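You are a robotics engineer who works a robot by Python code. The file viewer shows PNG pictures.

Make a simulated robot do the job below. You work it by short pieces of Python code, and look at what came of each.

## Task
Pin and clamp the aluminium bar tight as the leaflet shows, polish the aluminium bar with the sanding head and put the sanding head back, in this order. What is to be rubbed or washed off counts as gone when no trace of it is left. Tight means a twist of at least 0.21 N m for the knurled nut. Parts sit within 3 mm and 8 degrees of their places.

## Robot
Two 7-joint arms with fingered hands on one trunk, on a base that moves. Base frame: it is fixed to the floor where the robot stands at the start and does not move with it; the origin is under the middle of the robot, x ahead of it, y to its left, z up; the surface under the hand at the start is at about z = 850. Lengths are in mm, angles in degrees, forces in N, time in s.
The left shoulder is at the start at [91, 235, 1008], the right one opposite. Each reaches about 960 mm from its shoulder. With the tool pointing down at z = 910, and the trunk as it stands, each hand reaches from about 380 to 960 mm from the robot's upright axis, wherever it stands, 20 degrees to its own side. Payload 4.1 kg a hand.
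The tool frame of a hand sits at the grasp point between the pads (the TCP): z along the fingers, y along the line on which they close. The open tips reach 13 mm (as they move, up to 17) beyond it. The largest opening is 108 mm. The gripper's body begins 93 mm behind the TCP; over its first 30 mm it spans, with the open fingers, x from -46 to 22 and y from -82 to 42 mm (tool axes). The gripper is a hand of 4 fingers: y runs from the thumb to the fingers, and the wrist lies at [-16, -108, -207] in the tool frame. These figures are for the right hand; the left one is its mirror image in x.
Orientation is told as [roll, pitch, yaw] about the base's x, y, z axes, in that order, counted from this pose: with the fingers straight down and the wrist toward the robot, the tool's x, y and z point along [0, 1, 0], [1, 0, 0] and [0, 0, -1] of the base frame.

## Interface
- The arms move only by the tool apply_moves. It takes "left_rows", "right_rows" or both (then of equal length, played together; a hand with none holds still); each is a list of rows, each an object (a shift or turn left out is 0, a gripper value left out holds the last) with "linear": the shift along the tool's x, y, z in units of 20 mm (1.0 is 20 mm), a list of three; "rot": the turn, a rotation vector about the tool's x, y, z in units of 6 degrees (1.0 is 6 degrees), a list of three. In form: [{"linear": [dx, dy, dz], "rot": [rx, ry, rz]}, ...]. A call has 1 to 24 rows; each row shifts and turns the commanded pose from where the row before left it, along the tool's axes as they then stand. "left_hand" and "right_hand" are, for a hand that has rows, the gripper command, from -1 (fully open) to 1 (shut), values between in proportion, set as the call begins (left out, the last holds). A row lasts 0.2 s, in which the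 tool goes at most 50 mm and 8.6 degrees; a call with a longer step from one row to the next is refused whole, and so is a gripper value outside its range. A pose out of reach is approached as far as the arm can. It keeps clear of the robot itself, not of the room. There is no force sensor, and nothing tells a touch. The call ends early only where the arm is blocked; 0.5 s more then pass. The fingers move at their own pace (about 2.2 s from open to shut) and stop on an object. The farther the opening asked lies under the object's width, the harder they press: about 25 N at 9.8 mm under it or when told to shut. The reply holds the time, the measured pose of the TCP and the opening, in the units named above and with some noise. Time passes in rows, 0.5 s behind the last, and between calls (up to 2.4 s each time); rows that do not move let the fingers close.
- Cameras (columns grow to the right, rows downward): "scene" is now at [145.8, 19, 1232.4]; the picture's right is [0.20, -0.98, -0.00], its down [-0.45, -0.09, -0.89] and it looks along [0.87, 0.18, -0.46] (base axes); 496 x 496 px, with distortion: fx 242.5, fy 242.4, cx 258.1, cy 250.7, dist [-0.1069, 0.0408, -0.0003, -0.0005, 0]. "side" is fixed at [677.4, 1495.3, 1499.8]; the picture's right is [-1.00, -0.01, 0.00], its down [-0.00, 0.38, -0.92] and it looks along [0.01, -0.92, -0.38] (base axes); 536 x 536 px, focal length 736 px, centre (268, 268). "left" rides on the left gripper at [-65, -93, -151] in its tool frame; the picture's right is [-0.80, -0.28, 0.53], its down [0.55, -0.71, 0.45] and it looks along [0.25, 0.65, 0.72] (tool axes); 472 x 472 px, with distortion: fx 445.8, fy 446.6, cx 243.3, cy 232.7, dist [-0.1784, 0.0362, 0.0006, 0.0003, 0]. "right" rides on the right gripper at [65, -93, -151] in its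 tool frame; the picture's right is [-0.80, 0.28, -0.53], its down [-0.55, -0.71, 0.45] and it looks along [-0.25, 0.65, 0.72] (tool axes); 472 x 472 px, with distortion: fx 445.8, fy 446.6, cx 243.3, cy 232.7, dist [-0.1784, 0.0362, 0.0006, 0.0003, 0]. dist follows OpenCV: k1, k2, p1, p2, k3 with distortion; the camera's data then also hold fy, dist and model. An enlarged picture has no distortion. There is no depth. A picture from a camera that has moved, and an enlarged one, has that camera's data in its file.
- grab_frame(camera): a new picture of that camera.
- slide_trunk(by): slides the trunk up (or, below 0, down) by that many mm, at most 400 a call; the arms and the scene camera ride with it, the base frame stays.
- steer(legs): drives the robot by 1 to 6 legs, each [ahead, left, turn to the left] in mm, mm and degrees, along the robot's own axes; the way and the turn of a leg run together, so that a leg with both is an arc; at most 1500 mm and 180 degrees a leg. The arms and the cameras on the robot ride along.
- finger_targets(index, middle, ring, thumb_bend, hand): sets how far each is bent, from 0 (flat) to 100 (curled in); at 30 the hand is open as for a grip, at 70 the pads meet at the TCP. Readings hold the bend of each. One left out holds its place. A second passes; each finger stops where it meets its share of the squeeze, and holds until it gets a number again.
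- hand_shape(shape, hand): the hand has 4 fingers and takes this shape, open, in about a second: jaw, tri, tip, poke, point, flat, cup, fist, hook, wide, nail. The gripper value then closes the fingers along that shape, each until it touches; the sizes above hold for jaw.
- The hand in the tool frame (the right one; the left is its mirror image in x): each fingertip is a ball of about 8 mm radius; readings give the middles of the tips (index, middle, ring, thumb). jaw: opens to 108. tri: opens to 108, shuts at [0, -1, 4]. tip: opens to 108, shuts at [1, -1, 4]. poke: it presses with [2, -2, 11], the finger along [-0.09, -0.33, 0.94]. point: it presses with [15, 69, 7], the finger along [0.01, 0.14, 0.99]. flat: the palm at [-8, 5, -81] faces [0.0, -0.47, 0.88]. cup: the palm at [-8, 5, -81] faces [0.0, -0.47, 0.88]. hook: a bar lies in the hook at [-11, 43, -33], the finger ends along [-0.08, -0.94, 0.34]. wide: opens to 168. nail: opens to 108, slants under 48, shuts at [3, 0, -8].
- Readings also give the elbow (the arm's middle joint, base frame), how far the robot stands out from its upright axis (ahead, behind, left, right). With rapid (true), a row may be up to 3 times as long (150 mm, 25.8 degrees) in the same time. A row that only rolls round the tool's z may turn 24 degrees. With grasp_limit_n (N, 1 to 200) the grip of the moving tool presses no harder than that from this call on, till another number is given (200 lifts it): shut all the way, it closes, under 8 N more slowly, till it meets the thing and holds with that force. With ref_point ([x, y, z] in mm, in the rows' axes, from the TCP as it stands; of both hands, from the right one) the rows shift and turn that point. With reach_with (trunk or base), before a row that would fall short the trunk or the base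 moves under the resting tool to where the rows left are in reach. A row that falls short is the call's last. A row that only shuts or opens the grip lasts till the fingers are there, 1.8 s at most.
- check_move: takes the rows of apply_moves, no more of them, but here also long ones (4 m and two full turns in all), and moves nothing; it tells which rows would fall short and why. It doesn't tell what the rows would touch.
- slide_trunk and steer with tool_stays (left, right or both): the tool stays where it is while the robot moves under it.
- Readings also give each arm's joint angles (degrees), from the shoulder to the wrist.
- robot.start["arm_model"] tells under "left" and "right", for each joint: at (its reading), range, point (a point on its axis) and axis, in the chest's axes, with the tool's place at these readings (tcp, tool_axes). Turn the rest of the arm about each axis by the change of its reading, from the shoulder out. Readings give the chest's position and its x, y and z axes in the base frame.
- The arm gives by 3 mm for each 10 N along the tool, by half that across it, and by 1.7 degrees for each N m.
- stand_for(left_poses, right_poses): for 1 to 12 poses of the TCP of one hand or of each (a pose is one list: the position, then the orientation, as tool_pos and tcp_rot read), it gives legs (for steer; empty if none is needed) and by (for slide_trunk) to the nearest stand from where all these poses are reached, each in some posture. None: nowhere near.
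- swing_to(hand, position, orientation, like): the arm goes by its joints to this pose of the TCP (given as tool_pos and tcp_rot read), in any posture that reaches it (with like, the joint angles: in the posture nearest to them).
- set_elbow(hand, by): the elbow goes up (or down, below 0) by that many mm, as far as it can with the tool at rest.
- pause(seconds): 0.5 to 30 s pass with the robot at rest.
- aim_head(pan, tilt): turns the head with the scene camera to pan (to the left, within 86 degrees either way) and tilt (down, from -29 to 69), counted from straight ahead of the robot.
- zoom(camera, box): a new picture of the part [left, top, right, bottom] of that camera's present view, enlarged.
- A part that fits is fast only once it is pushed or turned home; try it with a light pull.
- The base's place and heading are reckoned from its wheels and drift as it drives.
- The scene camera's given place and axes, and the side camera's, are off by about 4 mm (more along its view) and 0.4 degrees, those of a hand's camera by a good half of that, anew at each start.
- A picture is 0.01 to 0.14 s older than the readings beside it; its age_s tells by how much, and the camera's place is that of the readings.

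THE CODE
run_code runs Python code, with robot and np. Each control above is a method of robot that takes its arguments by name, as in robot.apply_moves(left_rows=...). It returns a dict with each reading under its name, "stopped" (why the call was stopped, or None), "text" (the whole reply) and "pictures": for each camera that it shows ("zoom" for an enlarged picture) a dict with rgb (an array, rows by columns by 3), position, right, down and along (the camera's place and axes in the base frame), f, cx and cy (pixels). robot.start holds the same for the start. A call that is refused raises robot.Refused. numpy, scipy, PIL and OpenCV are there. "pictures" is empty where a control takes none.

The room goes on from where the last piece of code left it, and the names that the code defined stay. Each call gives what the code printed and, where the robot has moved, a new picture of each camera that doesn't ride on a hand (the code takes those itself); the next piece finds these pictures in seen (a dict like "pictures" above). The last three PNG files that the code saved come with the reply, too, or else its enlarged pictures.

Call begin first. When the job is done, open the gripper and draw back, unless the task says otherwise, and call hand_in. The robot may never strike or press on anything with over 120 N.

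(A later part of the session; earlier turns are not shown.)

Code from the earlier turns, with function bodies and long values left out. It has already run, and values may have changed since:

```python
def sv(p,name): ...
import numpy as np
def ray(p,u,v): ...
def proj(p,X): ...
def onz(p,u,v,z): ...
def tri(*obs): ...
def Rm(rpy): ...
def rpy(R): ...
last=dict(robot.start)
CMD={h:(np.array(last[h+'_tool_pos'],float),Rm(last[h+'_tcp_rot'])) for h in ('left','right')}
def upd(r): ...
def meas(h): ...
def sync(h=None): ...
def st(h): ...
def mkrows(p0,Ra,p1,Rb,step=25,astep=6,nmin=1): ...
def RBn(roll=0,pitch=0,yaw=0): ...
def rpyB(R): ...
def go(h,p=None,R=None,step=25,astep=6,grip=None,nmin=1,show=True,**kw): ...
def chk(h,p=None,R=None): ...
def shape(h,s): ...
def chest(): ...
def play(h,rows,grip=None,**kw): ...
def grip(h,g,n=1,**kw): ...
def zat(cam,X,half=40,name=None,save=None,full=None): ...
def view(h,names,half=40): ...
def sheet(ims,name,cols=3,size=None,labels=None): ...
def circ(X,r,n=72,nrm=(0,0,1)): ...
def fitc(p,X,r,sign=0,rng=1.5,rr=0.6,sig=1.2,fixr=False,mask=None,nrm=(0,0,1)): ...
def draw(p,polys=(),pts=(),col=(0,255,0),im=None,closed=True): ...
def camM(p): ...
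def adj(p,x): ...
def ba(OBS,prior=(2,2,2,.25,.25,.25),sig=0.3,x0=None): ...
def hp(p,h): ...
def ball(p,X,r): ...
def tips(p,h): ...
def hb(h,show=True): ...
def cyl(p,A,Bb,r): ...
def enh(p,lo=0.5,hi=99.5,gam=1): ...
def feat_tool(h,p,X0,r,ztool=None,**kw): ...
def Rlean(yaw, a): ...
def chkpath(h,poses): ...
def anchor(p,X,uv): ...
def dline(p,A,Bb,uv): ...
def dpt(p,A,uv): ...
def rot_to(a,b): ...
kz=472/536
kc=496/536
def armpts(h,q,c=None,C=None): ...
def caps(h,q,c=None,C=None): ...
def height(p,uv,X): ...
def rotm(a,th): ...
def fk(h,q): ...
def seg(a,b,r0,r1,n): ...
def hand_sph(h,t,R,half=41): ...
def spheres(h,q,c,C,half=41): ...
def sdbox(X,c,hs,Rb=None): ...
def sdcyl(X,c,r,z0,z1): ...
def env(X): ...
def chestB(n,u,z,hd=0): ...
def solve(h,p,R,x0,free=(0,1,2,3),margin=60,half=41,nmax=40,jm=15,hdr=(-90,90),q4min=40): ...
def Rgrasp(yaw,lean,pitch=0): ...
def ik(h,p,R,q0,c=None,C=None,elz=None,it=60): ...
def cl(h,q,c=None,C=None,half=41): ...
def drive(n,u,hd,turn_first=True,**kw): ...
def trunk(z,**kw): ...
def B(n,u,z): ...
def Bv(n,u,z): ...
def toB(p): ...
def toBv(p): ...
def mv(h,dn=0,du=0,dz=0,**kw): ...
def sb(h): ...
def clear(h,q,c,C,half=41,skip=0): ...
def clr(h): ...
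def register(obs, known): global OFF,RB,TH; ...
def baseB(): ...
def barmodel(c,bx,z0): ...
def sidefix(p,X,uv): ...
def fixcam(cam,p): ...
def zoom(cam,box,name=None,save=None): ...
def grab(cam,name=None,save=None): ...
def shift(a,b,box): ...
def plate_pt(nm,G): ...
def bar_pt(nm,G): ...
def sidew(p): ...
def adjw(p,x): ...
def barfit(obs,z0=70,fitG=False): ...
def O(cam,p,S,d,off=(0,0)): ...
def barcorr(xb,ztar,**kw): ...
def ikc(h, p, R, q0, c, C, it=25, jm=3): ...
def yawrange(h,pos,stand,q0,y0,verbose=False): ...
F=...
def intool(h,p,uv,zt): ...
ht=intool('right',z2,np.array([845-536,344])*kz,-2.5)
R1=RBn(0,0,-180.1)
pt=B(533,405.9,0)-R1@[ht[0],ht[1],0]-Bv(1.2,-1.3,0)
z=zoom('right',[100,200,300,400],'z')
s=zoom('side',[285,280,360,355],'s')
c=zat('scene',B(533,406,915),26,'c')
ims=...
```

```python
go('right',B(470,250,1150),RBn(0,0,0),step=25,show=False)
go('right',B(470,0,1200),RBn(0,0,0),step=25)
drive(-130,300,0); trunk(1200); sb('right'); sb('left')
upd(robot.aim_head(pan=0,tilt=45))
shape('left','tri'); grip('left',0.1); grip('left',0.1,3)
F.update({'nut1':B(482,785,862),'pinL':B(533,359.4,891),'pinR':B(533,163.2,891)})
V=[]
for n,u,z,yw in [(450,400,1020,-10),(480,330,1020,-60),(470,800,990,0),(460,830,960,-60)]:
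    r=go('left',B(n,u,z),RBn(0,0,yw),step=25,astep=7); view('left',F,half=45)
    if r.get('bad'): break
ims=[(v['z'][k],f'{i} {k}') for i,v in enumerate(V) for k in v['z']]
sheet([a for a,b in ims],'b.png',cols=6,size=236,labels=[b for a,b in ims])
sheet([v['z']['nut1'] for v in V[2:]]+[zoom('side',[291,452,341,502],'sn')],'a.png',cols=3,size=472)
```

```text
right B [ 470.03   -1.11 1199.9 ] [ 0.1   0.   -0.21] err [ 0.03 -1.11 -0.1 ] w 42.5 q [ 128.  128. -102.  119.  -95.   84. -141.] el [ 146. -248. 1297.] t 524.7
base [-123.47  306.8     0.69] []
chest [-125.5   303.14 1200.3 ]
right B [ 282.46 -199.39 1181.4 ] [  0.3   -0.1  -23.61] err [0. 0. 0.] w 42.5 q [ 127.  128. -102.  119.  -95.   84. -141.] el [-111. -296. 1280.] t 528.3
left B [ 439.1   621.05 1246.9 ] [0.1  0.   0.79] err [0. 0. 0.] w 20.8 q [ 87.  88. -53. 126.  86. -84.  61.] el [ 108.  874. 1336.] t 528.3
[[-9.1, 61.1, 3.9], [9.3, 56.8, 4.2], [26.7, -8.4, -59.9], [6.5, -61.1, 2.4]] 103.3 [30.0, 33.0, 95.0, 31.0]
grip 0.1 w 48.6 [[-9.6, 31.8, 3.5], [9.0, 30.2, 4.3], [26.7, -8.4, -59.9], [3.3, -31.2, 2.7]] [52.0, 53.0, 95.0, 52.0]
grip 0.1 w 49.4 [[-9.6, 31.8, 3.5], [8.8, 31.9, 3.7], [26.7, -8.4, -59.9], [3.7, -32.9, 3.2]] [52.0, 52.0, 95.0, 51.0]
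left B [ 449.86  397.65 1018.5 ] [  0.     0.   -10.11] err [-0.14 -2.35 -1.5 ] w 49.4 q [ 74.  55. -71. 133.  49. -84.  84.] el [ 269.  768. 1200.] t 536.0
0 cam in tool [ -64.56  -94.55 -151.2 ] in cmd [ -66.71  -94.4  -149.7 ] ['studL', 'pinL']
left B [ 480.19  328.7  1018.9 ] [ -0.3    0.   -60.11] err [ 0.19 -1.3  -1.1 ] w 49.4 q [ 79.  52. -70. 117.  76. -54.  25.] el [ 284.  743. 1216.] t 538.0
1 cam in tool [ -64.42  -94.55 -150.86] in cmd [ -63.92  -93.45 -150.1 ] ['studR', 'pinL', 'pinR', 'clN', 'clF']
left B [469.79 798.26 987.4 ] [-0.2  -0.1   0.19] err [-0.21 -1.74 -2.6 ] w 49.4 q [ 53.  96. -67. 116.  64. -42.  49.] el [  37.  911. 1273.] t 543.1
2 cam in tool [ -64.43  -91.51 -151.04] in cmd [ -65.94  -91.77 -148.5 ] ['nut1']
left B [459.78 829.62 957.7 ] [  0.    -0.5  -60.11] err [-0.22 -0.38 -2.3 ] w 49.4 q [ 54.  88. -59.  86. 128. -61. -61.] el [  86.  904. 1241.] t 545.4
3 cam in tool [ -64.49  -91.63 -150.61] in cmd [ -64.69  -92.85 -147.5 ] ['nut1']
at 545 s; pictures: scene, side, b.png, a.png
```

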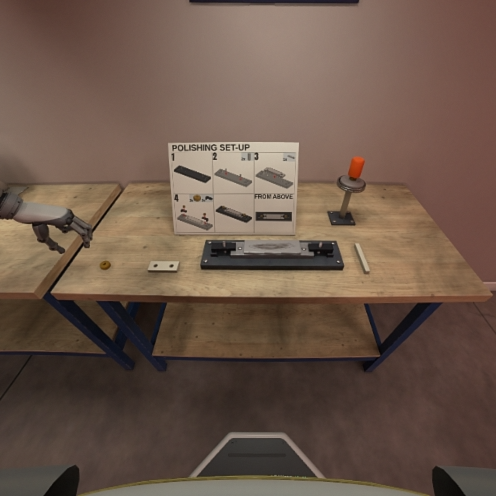

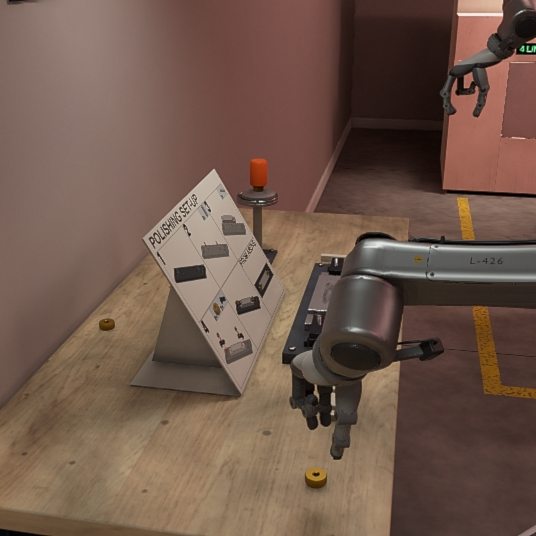

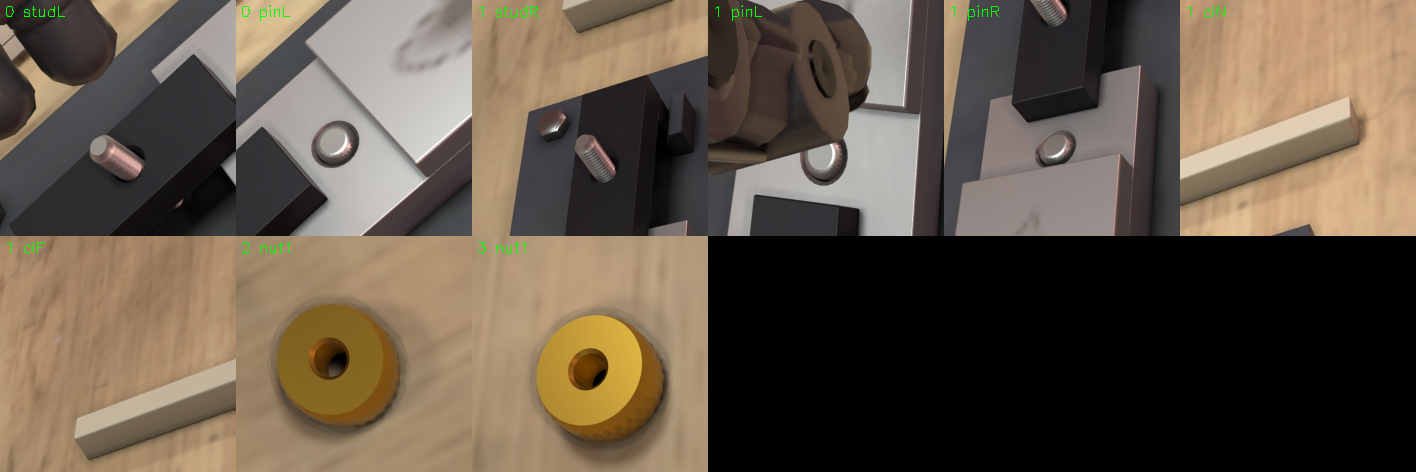

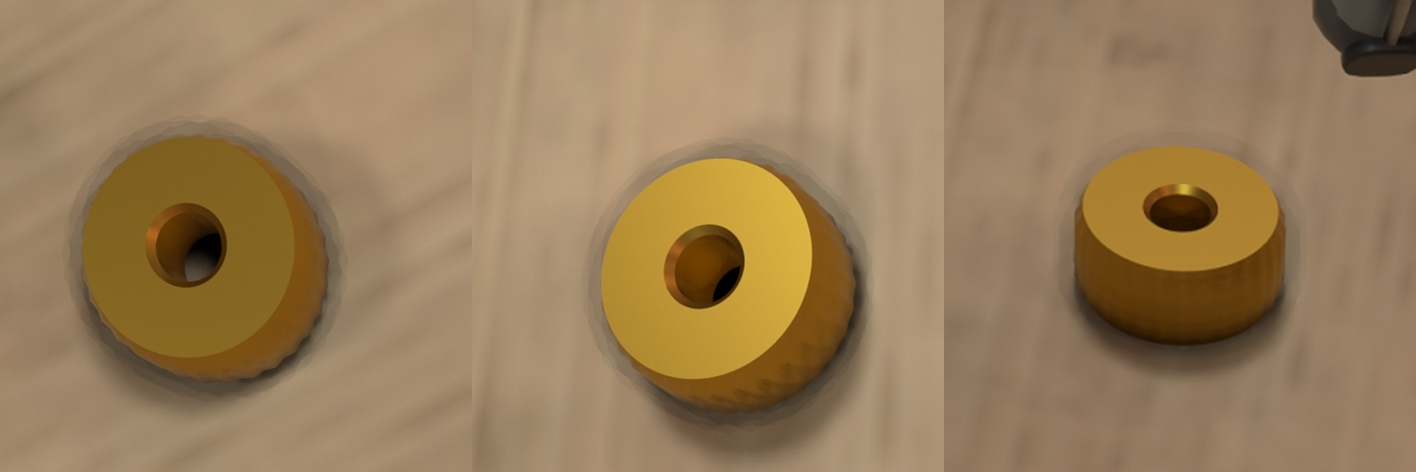

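```python
a=onz(V[0]['z']['studL'],2*98,2*146,917.8); b=onz(V[0]['z']['pinL'],2*(333-236),2*140,891); c=onz(V[1]['z']['studR'],2*(581-472),2*141,917.8); d=onz(V[1]['z']['pinR'],2*(1055-944),2*145,891)
register([a,b,c,d],[(533,405.9,0),(533,359.4,0),(533,116.7,0),(533,163.2,0)])
X,res=tri((V[2]['z']['nut1'],187,246),(V[3]['z']['nut1'],705-472,267)); print(toB(X),res)
for v,uv in ((V[2],(187,246)),(V[3],(233,267))):
    c,r,s=fitc(v['z']['nut1'],onz(v['z']['nut1'],*uv,864),14,rng=0.6,rr=1.2); print(toB(c),r)
nut=onz(V[3]['z']['nut1'],233,267,864)
Rn=RBn(0,0,-20); offL=Bv(-0.2,-1.2,-2.3)
go('left',nut-offL+[0,0,50],Rn,step=15,astep=7)
go('left',nut-offL+[0,0,22],Rn,step=6)
z=zoom('left',[190,230,370,410],'z'); t,R=hp(z,'left')
c,r,s=fitc(z,nut,14,rng=3,rr=1); print(R.T@(c-t),r)
sheet([draw(z,[circ(c,r)]+[ball(z,X,7.5) for X in tips(z,'left')]),zoom('side',[266,410,366,510]),zat('scene',nut,25)],'a.png',cols=3,size=500)
```

```text
TH -10.179564002692898 OFF [ 1.45 -7.16  0.  ] res [[-0.4, -0.0], [0.5, -0.6], [-0.0, 0.1], [-0.1, 0.6]]
[489.97 782.42 863.62] [0.71 0.71]
[490.84 782.6  864.  ] 14.126604475070852
[489.19 782.39 864.  ] 14.107335275704553
left B [490.71 781.79 914.  ] [  0.    -0.1  -19.92] err [ 1.51 -1.94 -2.3 ] w 49.4 q [ 55.  91. -75. 108.  78. -29.  19.] el [  79.  907. 1246.] t 547.0
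left B [487.8  782.69 886.3 ] [  0.1   -0.2  -20.02] err [-1.39 -1.03 -2.  ] w 49.4 q [ 52.  89. -76. 107.  74. -27.  21.] el [  85.  906. 1233.] t 548.4
[-0.79 -0.34 21.15] 14.1300613809737
at 548 s; pictures: scene, side, a.png
```

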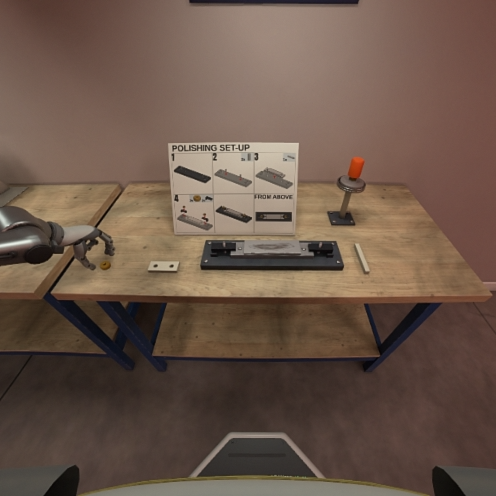

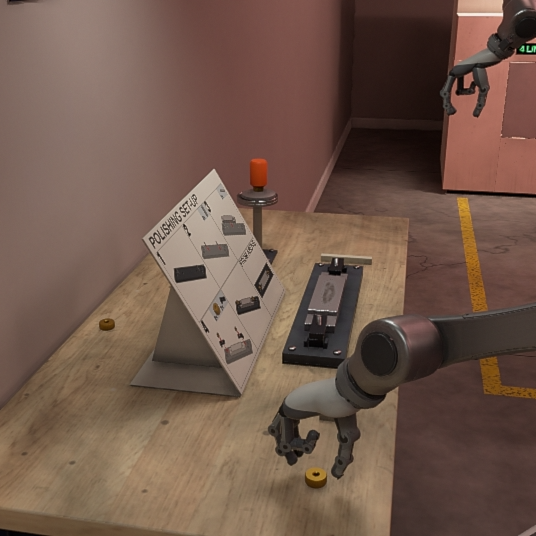

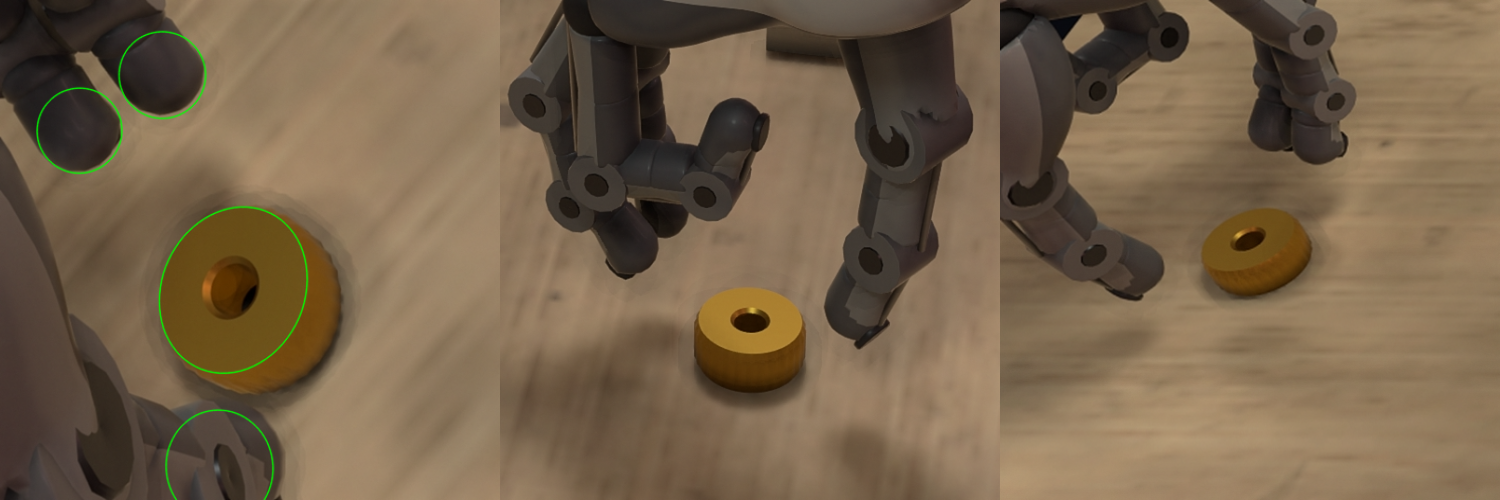

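```python
go('left',CMD['left'][0]+R@[-0.8,-1.4,0]+[0,0,-18],step=3)
ims=[]
for dz in (0,-2,-1.5,-1.0):
    if dz: mv('left',0,0,dz,step=1)
    ims.append(zoom('side',[281,440,351,510]))
for a,b in zip(ims,ims[1:]): print(shift(a,b,(380,60,470,160)),shift(a,b,(20,20,140,110)))
sheet(ims,'a.png',cols=2,size=472); print(last['left_fingertips'])
```

```text
left B [486.94 781.82 867.2 ] [  0.    -0.2  -20.02] err [-0.66 -1.63 -3.1 ] w 49.4 q [ 50.  88. -76. 106.  71. -25.  22.] el [  84.  906. 1220.] t 550.1
left B [488.92 782.69 865.6 ] [  0.1   -0.2  -20.02] err [ 1.31 -0.76 -2.7 ] w 49.4 q [ 50.  88. -76. 106.  70. -25.  23.] el [  86.  904. 1220.] t 550.8
left B [486.84 782.41 865.2 ] [  0.1   -0.2  -20.02] err [-0.77 -1.04 -1.6 ] w 49.4 q [ 50.  88. -76. 106.  70. -25.  23.] el [  85.  906. 1214.] t 551.2
left B [489.31 781.64 863.7 ] [  0.1   -0.2  -20.02] err [ 1.7  -1.81 -2.1 ] w 49.4 q [ 50.  88. -76. 106.  70. -25.  23.] el [  86.  903. 1218.] t 551.8
(array([-1.2 ,  6.33]), np.float32(0.99865735)) (array([-1.06,  6.07]), np.float32(0.99617314))
(array([-0.35,  5.53]), np.float32(0.9972444)) (array([-0.27,  5.08]), np.float32(0.9944441))
(array([-0.16,  6.55]), np.float32(0.9983914)) (array([-0.15,  6.2 ]), np.float32(0.9956294))
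[[-9.6, 31.8, 3.5], [8.8, 31.9, 3.7], [26.7, -8.4, -59.9], [3.7, -32.9, 3.2]]
at 552 s; pictures: scene, side, a.png
```

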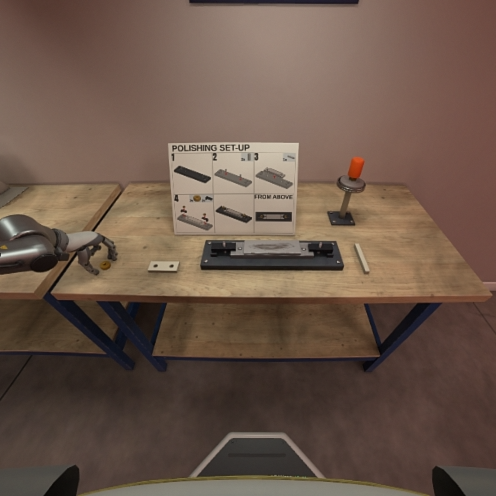

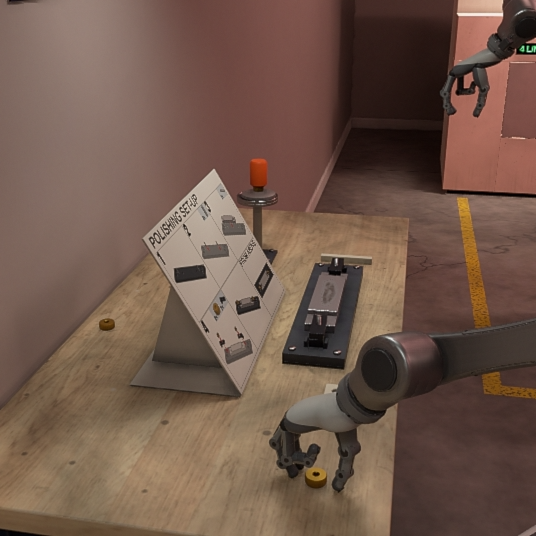

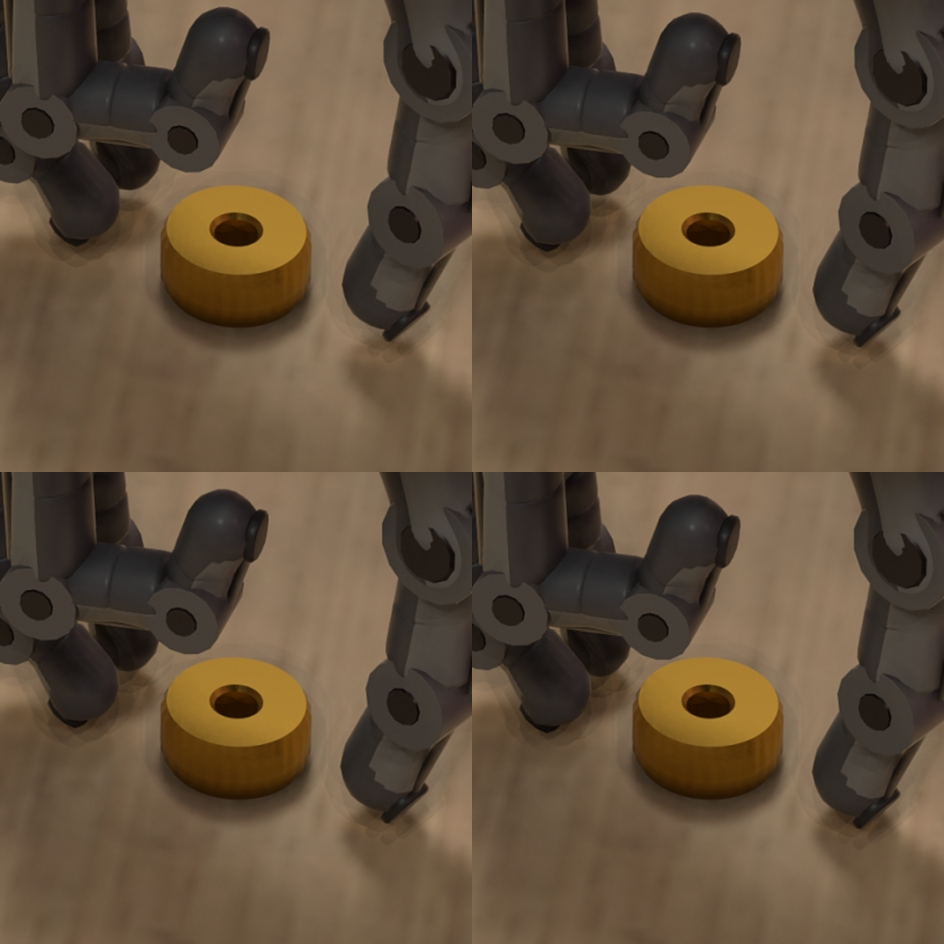

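```python
mv('left',0,0,-0.8,step=1)
grip('left',1.0,grasp_limit_n=10); grip('left',1.0,3)
ims=[zoom('side',[281,440,351,510]),zoom('left',[190,230,330,370])]
mv('left',0,0,8,step=2); print(last['left_fingertips'])
ims+=[zoom('side',[281,440,351,510]),zoom('left',[190,230,330,370])]
upd(robot.pause(seconds=8)); print(last['left_fingertips'])
ims+=[zoom('side',[281,440,351,510]),zoom('left',[190,230,330,370],'z')]
sheet(ims[0::2]+ims[1::2],'a.png',cols=3,size=472)
```

```text
left B [487.26 781.78 862.2 ] [  0.1   -0.2  -20.02] err [-0.35 -1.67 -2.8 ] w 49.4 q [ 50.  87. -76. 106.  70. -25.  23.] el [  86.  903. 1218.] t 552.2
grip 1.0 w 33.0 [[-9.0, 22.1, 3.7], [8.8, 22.3, 4.0], [26.7, -8.4, -59.9], [1.8, -23.9, 3.2]] [59.0, 60.0, 95.0, 57.0]
grip 1.0 w 24.7 [[-8.5, 17.3, 4.4], [9.1, 16.5, 3.9], [27.2, -7.6, -65.0], [0.6, -21.1, 3.4]] [63.0, 63.0, 98.0, 59.0]
left B [488.62 782.12 870.7 ] [  0.1   -0.2  -20.02] err [ 1.01 -1.33 -2.3 ] w 24.3 q [ 50.  88. -76. 106.  71. -26.  22.] el [  85.  903. 1220.] t 555.5
[[-8.5, 17.3, 4.4], [9.9, 16.4, 4.5], [26.9, -4.3, -71.4], [0.6, -21.1, 3.4]]
[[-8.5, 17.3, 4.4], [9.9, 16.4, 4.5], [26.9, -4.3, -71.4], [0.6, -21.1, 3.4]]
at 564 s; pictures: scene, side, a.png
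```

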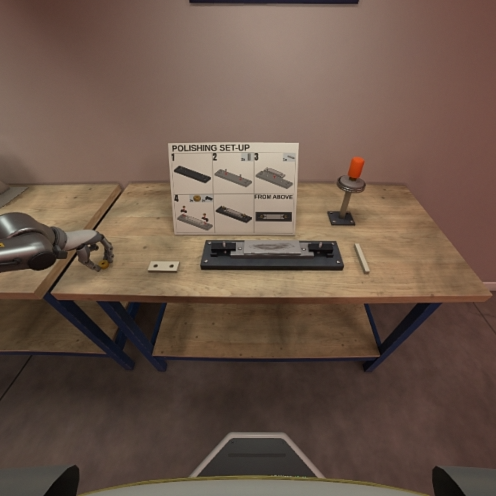

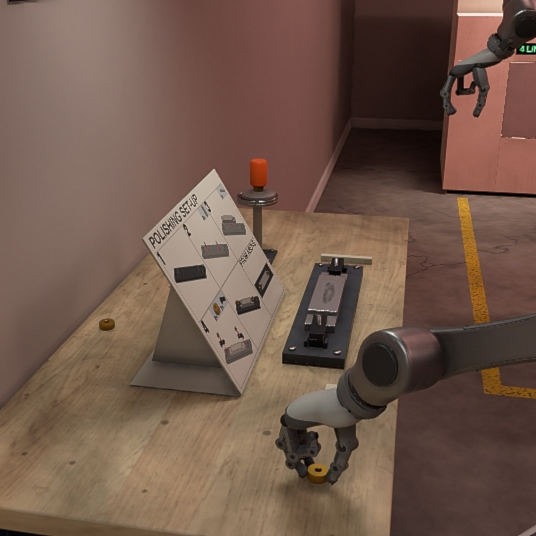

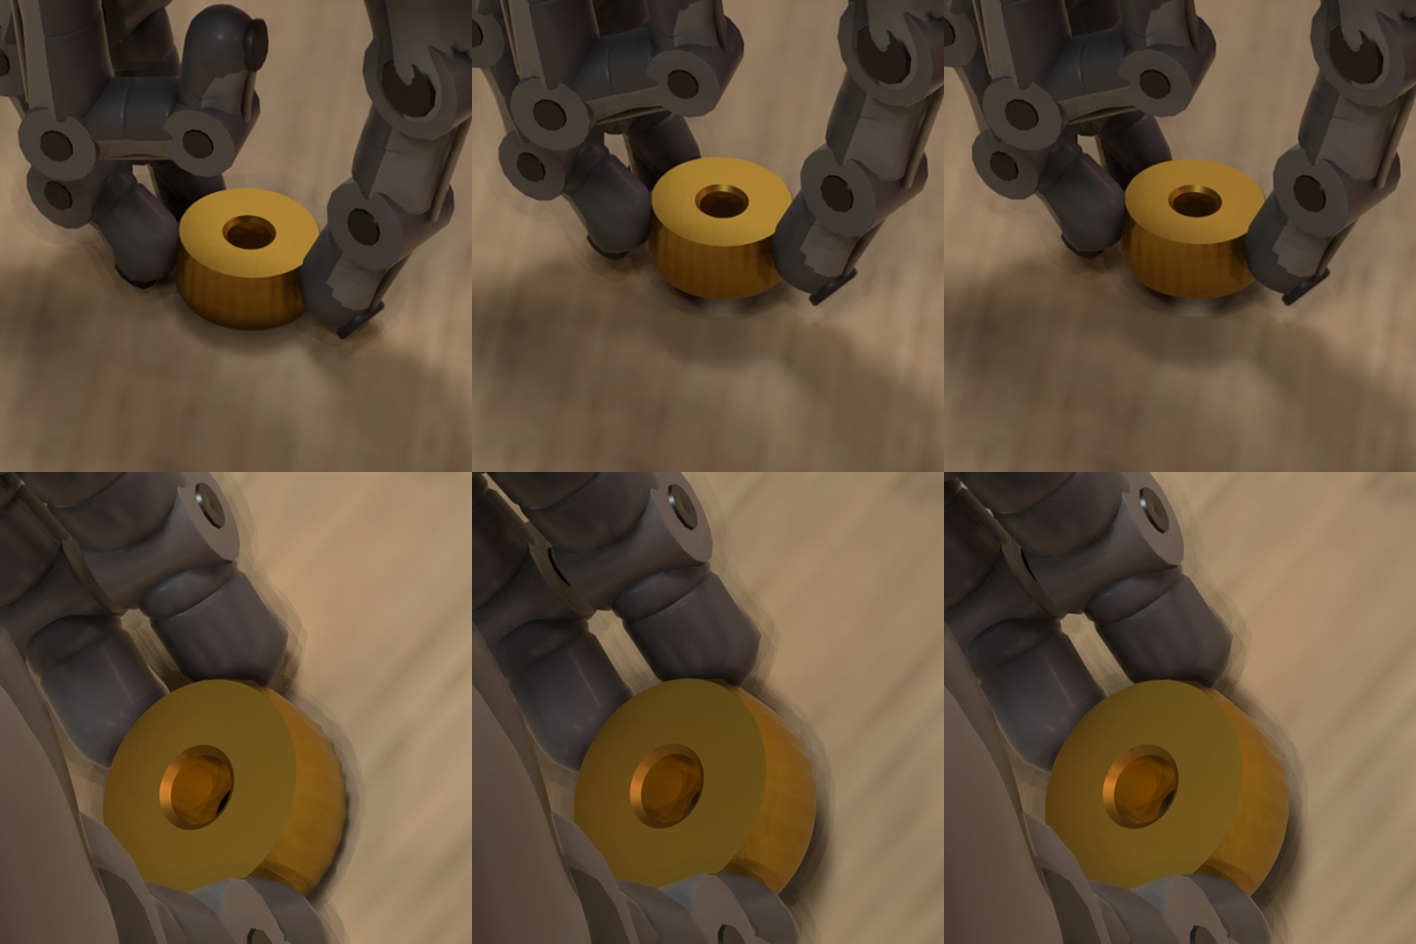

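```python
def nut_tool(h,zt=-1.5,box=None,show=None):
    z=zoom(h,box or ([190,230,330,370] if h=='left' else [150,230,290,370])); t,R=hp(z,h)
    c,r,s=fitc(z,t+R@[0,0,zt],5.4,rng=3,fixr=True,nrm=R[:,2]+1e-6); ct=R.T@(c-t)
    if show is not None: show.append(draw(z,[circ(c,5.4),circ(c,14.1)]))
    return ct
ims=[]; nt=nut_tool('left',show=ims); print(nt)
mv('left',0,0,85,step=12,show=False)
go('left',B(500,520,960),RBn(0,0,20),step=15)
R1=RBn(0,0,60); pt=B(533,405.9,0)-R1@[nt[0],nt[1],0]-Bv(0,-1.5,0)
go('left',[pt[0],pt[1],962],R1,step=12)
go('left',[pt[0],pt[1],938],R1,step=5)
nt=nut_tool('left',show=ims); print(nt)
z=zoom('left',[220,260,380,420],'z'); s=zoom('side',[290,280,350,340],'s'); c=zat('scene',B(533,406,920),22,'c')
sheet([ims[1]]+[enh(x,gam=.7) for x in (z,s,c)],'a.png',cols=2,size=536)
rows=[{'linear':[0,0,0],'rot':[0,0,15/6]}]*20
print(robot.check_move(left_rows=rows)['text'])
```

```text
[-0.47 -1.52 -1.51]
left B [500.31 517.83 957.2 ] [ 0.2   0.1  20.08] err [ 0.31 -2.17 -2.8 ] w 24.6 q [ 67.  61. -73. 125.  43. -89. 101.] el [ 241.  804. 1176.] t 570.5
left B [533.69 408.91 960.2 ] [ 0.    0.2  59.88] err [ 0.33 -0.04 -1.8 ] w 24.8 q [  81.   36.  -80.  104.   63. -111.  141.] el [ 333.  643. 1193.] t 573.1
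left B [532.76 407.83 936.5 ] [ 0.    0.2  59.78] err [-0.59 -1.12 -1.5 ] w 24.8 q [  84.   36.  -88.  103.   65. -104.  144.] el [ 337.  639. 1213.] t 574.6
[-0.66 -1.59 -1.5 ]
every row is in reach
left fingertips at the last pose, as now bent (base frame): [[601.0, 319.0, 932.0], [584.0, 313.0, 932.0], [574.0, 287.0, 1007.0], [605.0, 279.0, 934.0]]
at 575 s; pictures: scene, side, a.png
```

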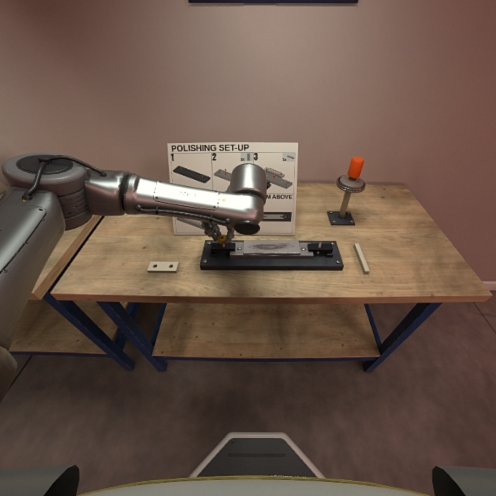

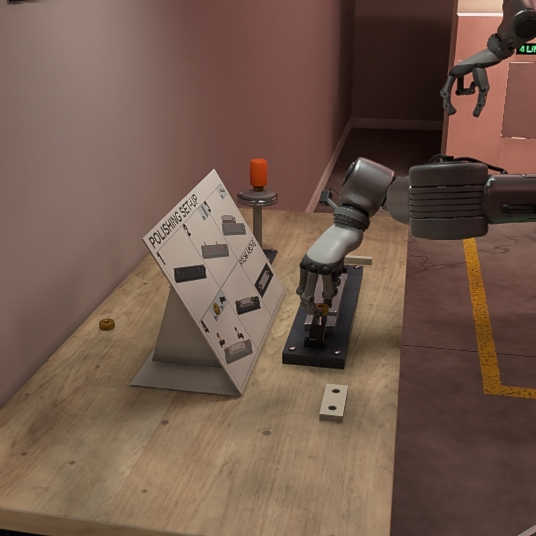

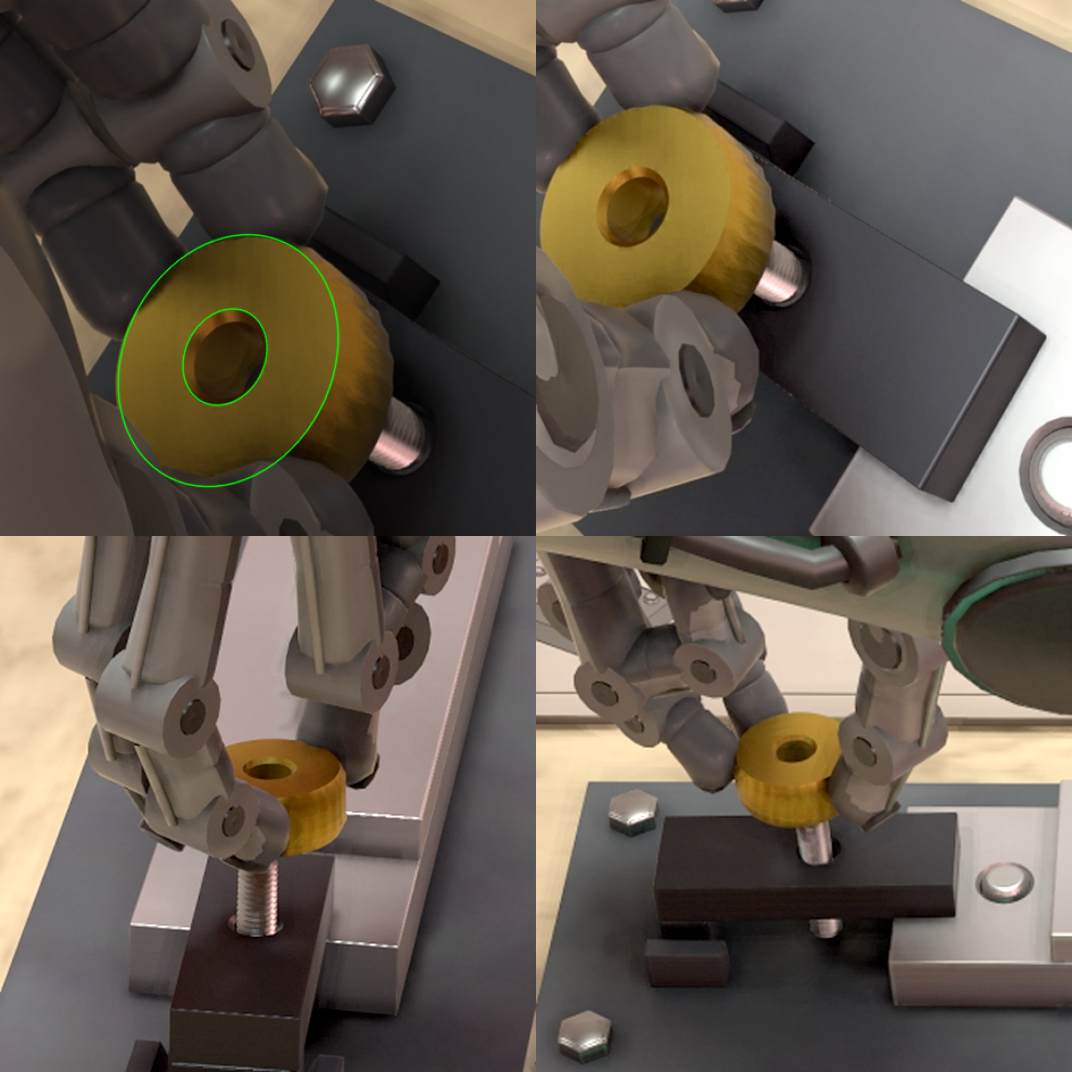

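```python
Hh=onz(z,(780-536)*kz,279*kz,900.8); print(toB(Hh))
sa=anchor(sidew(s),Hh,(257,926-536)); ca=anchor(c,Hh,np.array([817.5-536,851-536])*kc)
X,res=tri((z,(633-536)*kz,206*kz),(sa,270,769-536),(ca,(796-536)*kc,(748-536)*kc)); d=toBv(X-Hh); print(d,res)
mv('left',-d[0],-d[1],-4,step=1)
z=zoom('left',[220,260,380,420],'z'); s=zoom('side',[290,280,350,340],'s'); c=zat('scene',B(533,406,920),22,'c')
sheet([enh(x,gam=.7) for x in (z,s,c)],'a.png',cols=3,size=536)
```

```text
[535.16 403.85 900.8 ]
[-1.79  1.86 36.51] [0.66 0.21 0.61]
left B [535.61 404.99 930.6 ] [ 0.    0.2  59.78] err [ 0.46 -2.1  -3.4 ] w 24.0 q [  84.   35.  -88.  102.   65. -104.  144.] el [ 339.  636. 1210.] t 576.3
at 576 s; pictures: scene, side, a.png
```

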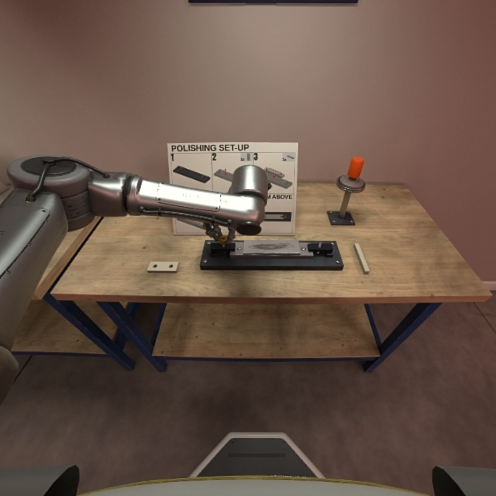

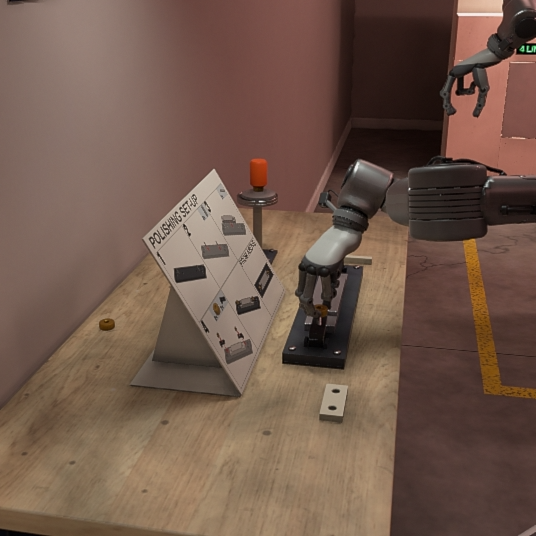

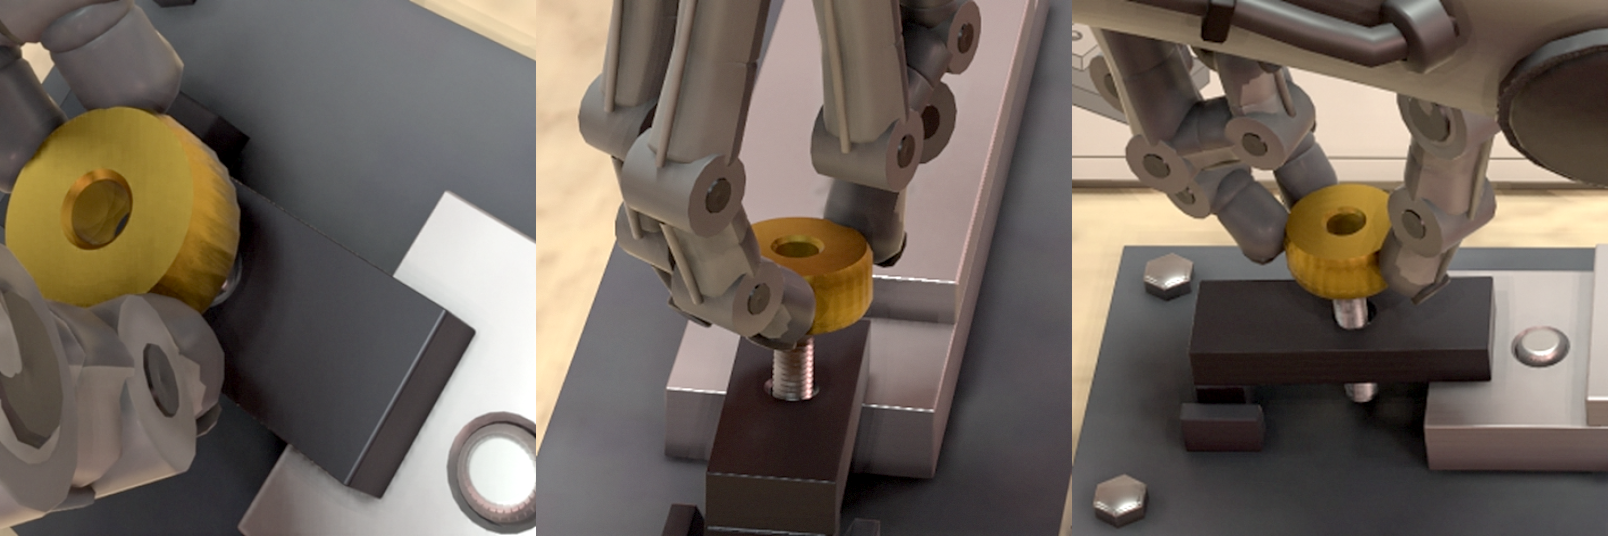

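```python
Hs=onz(s,257,390,900.8) 
sa=anchor(sidew(s),Hh,(257,390)); ca=anchor(c,Hh,np.array([281,315])*kc)
X,res=tri((sa,797-536,245),(ca,(1345-1072)*kc,222*kc)); d=toBv(X-Hh); print(d,res)
mv('left',-d[0],-d[1],0,step=1)
def looks(h='left',u=406,hand=True):
    X=B(533,u,915)
    s=zoom('side',[290,280,350,340] if u>300 else [308,225,368,285]); c=zat('scene',X,22)
    return ([zoom(h,[200,240,360,400] if h=='left' else [130,240,290,400])] if hand else [])+[s,c]
ims=looks()
mv('left',0,0,-4,step=1); print(last['left_fingertips']); ims+=looks()
sheet([enh(x,gam=.7) for x in ims],'a.png',cols=3,size=536)
```

```text
[ 0.03 -1.37 31.7 ] [0.29 0.29]
left B [536.   406.79 930.7 ] [ 0.    0.2  59.78] err [ 0.89 -1.67 -3.3 ] w 24.1 q [  84.   36.  -88.  102.   65. -104.  144.] el [ 335.  636. 1209.] t 577.2
left B [535.83 407.16 928.5 ] [ 0.    0.2  59.78] err [ 0.72 -1.29 -1.5 ] w 25.1 q [  84.   35.  -88.  102.   64. -104.  144.] el [ 338.  635. 1207.] t 578.5
[[-8.5, 17.3, 4.4], [9.4, 17.2, 4.5], [26.9, -4.3, -71.4], [0.9, -22.1, 1.9]]
at 578 s; pictures: scene, side, a.png
```

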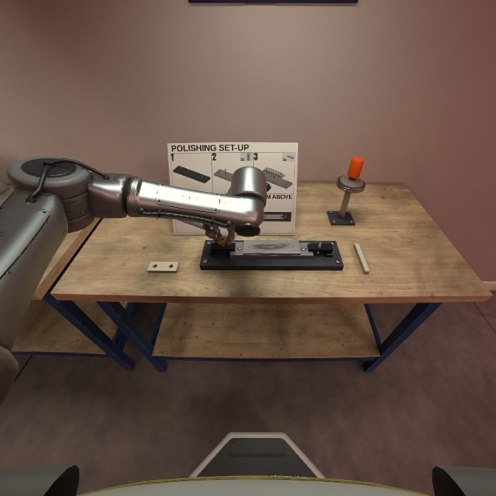

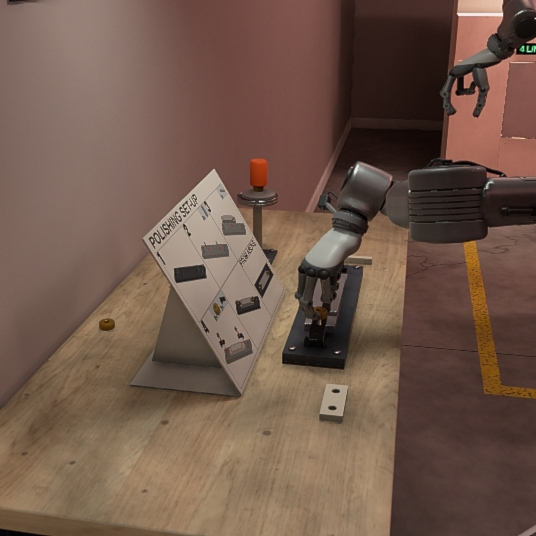

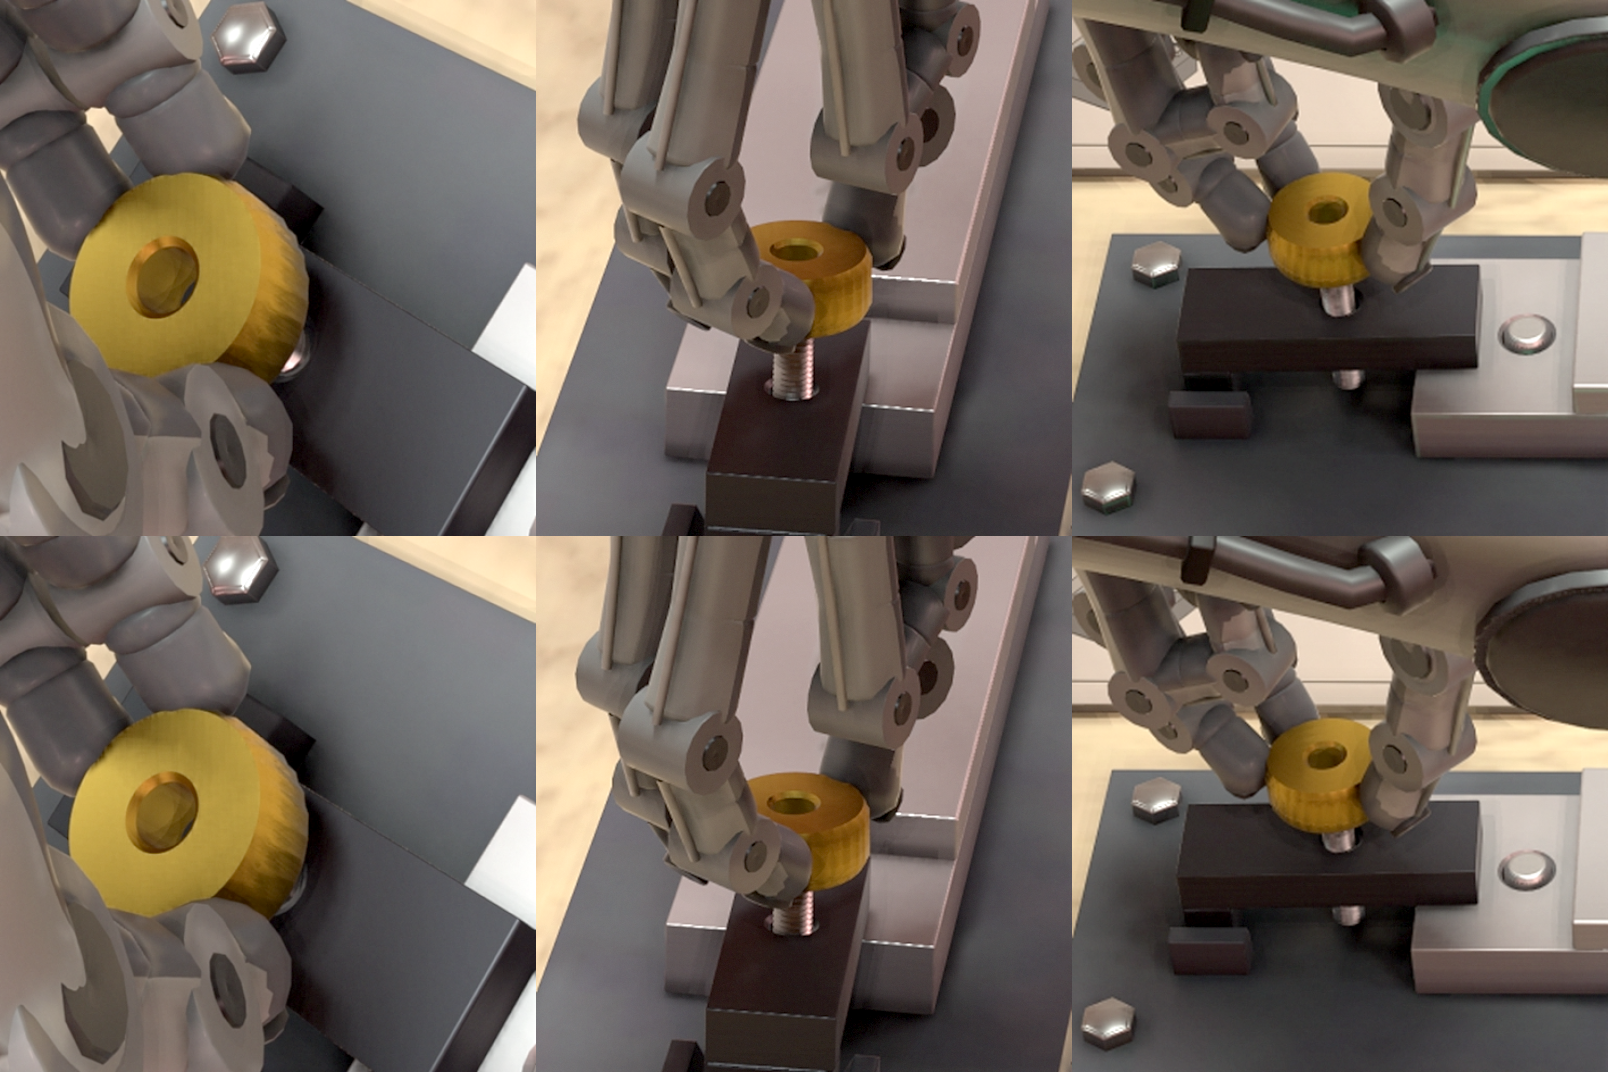

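```python
prev=ims[4]; out=[]
for i in range(2):
    mv('left',0,0,-2,step=1); print(last['left_fingertips']); l=looks(); out+=l
    d=shift(prev,l[1],(232,255,330,300)); print('nut moved',d[0]*0.233,d[1]); prev=l[1]
    if d[0][1]*0.233<0.8: break
sheet([enh(x,gam=.7) for x in out],'a.png',cols=3,size=536)
```

```text
left B [535.27 407.47 925.6 ] [ 0.    0.2  59.78] err [ 0.15 -0.99 -2.4 ] w 25.2 q [  84.   35.  -88.  102.   64. -104.  144.] el [ 334.  636. 1206.] t 579.4
[[-8.5, 17.3, 4.4], [9.4, 17.2, 4.5], [26.9, -4.3, -71.4], [0.9, -22.1, 1.9]]
nut moved [0.53 2.08] 0.9723341
left B [536.4  407.37 924.  ] [ 0.    0.2  59.78] err [ 1.29 -1.09 -2.  ] w 24.2 q [  84.   35.  -88.  102.   64. -104.  144.] el [ 338.  633. 1204.] t 580.3
[[-8.5, 17.3, 4.4], [9.4, 17.2, 4.5], [26.9, -4.3, -71.4], [1.0, -22.4, 1.9]]
nut moved [-0.57  2.54] 0.971124
at 580 s; pictures: scene, side, a.png
```

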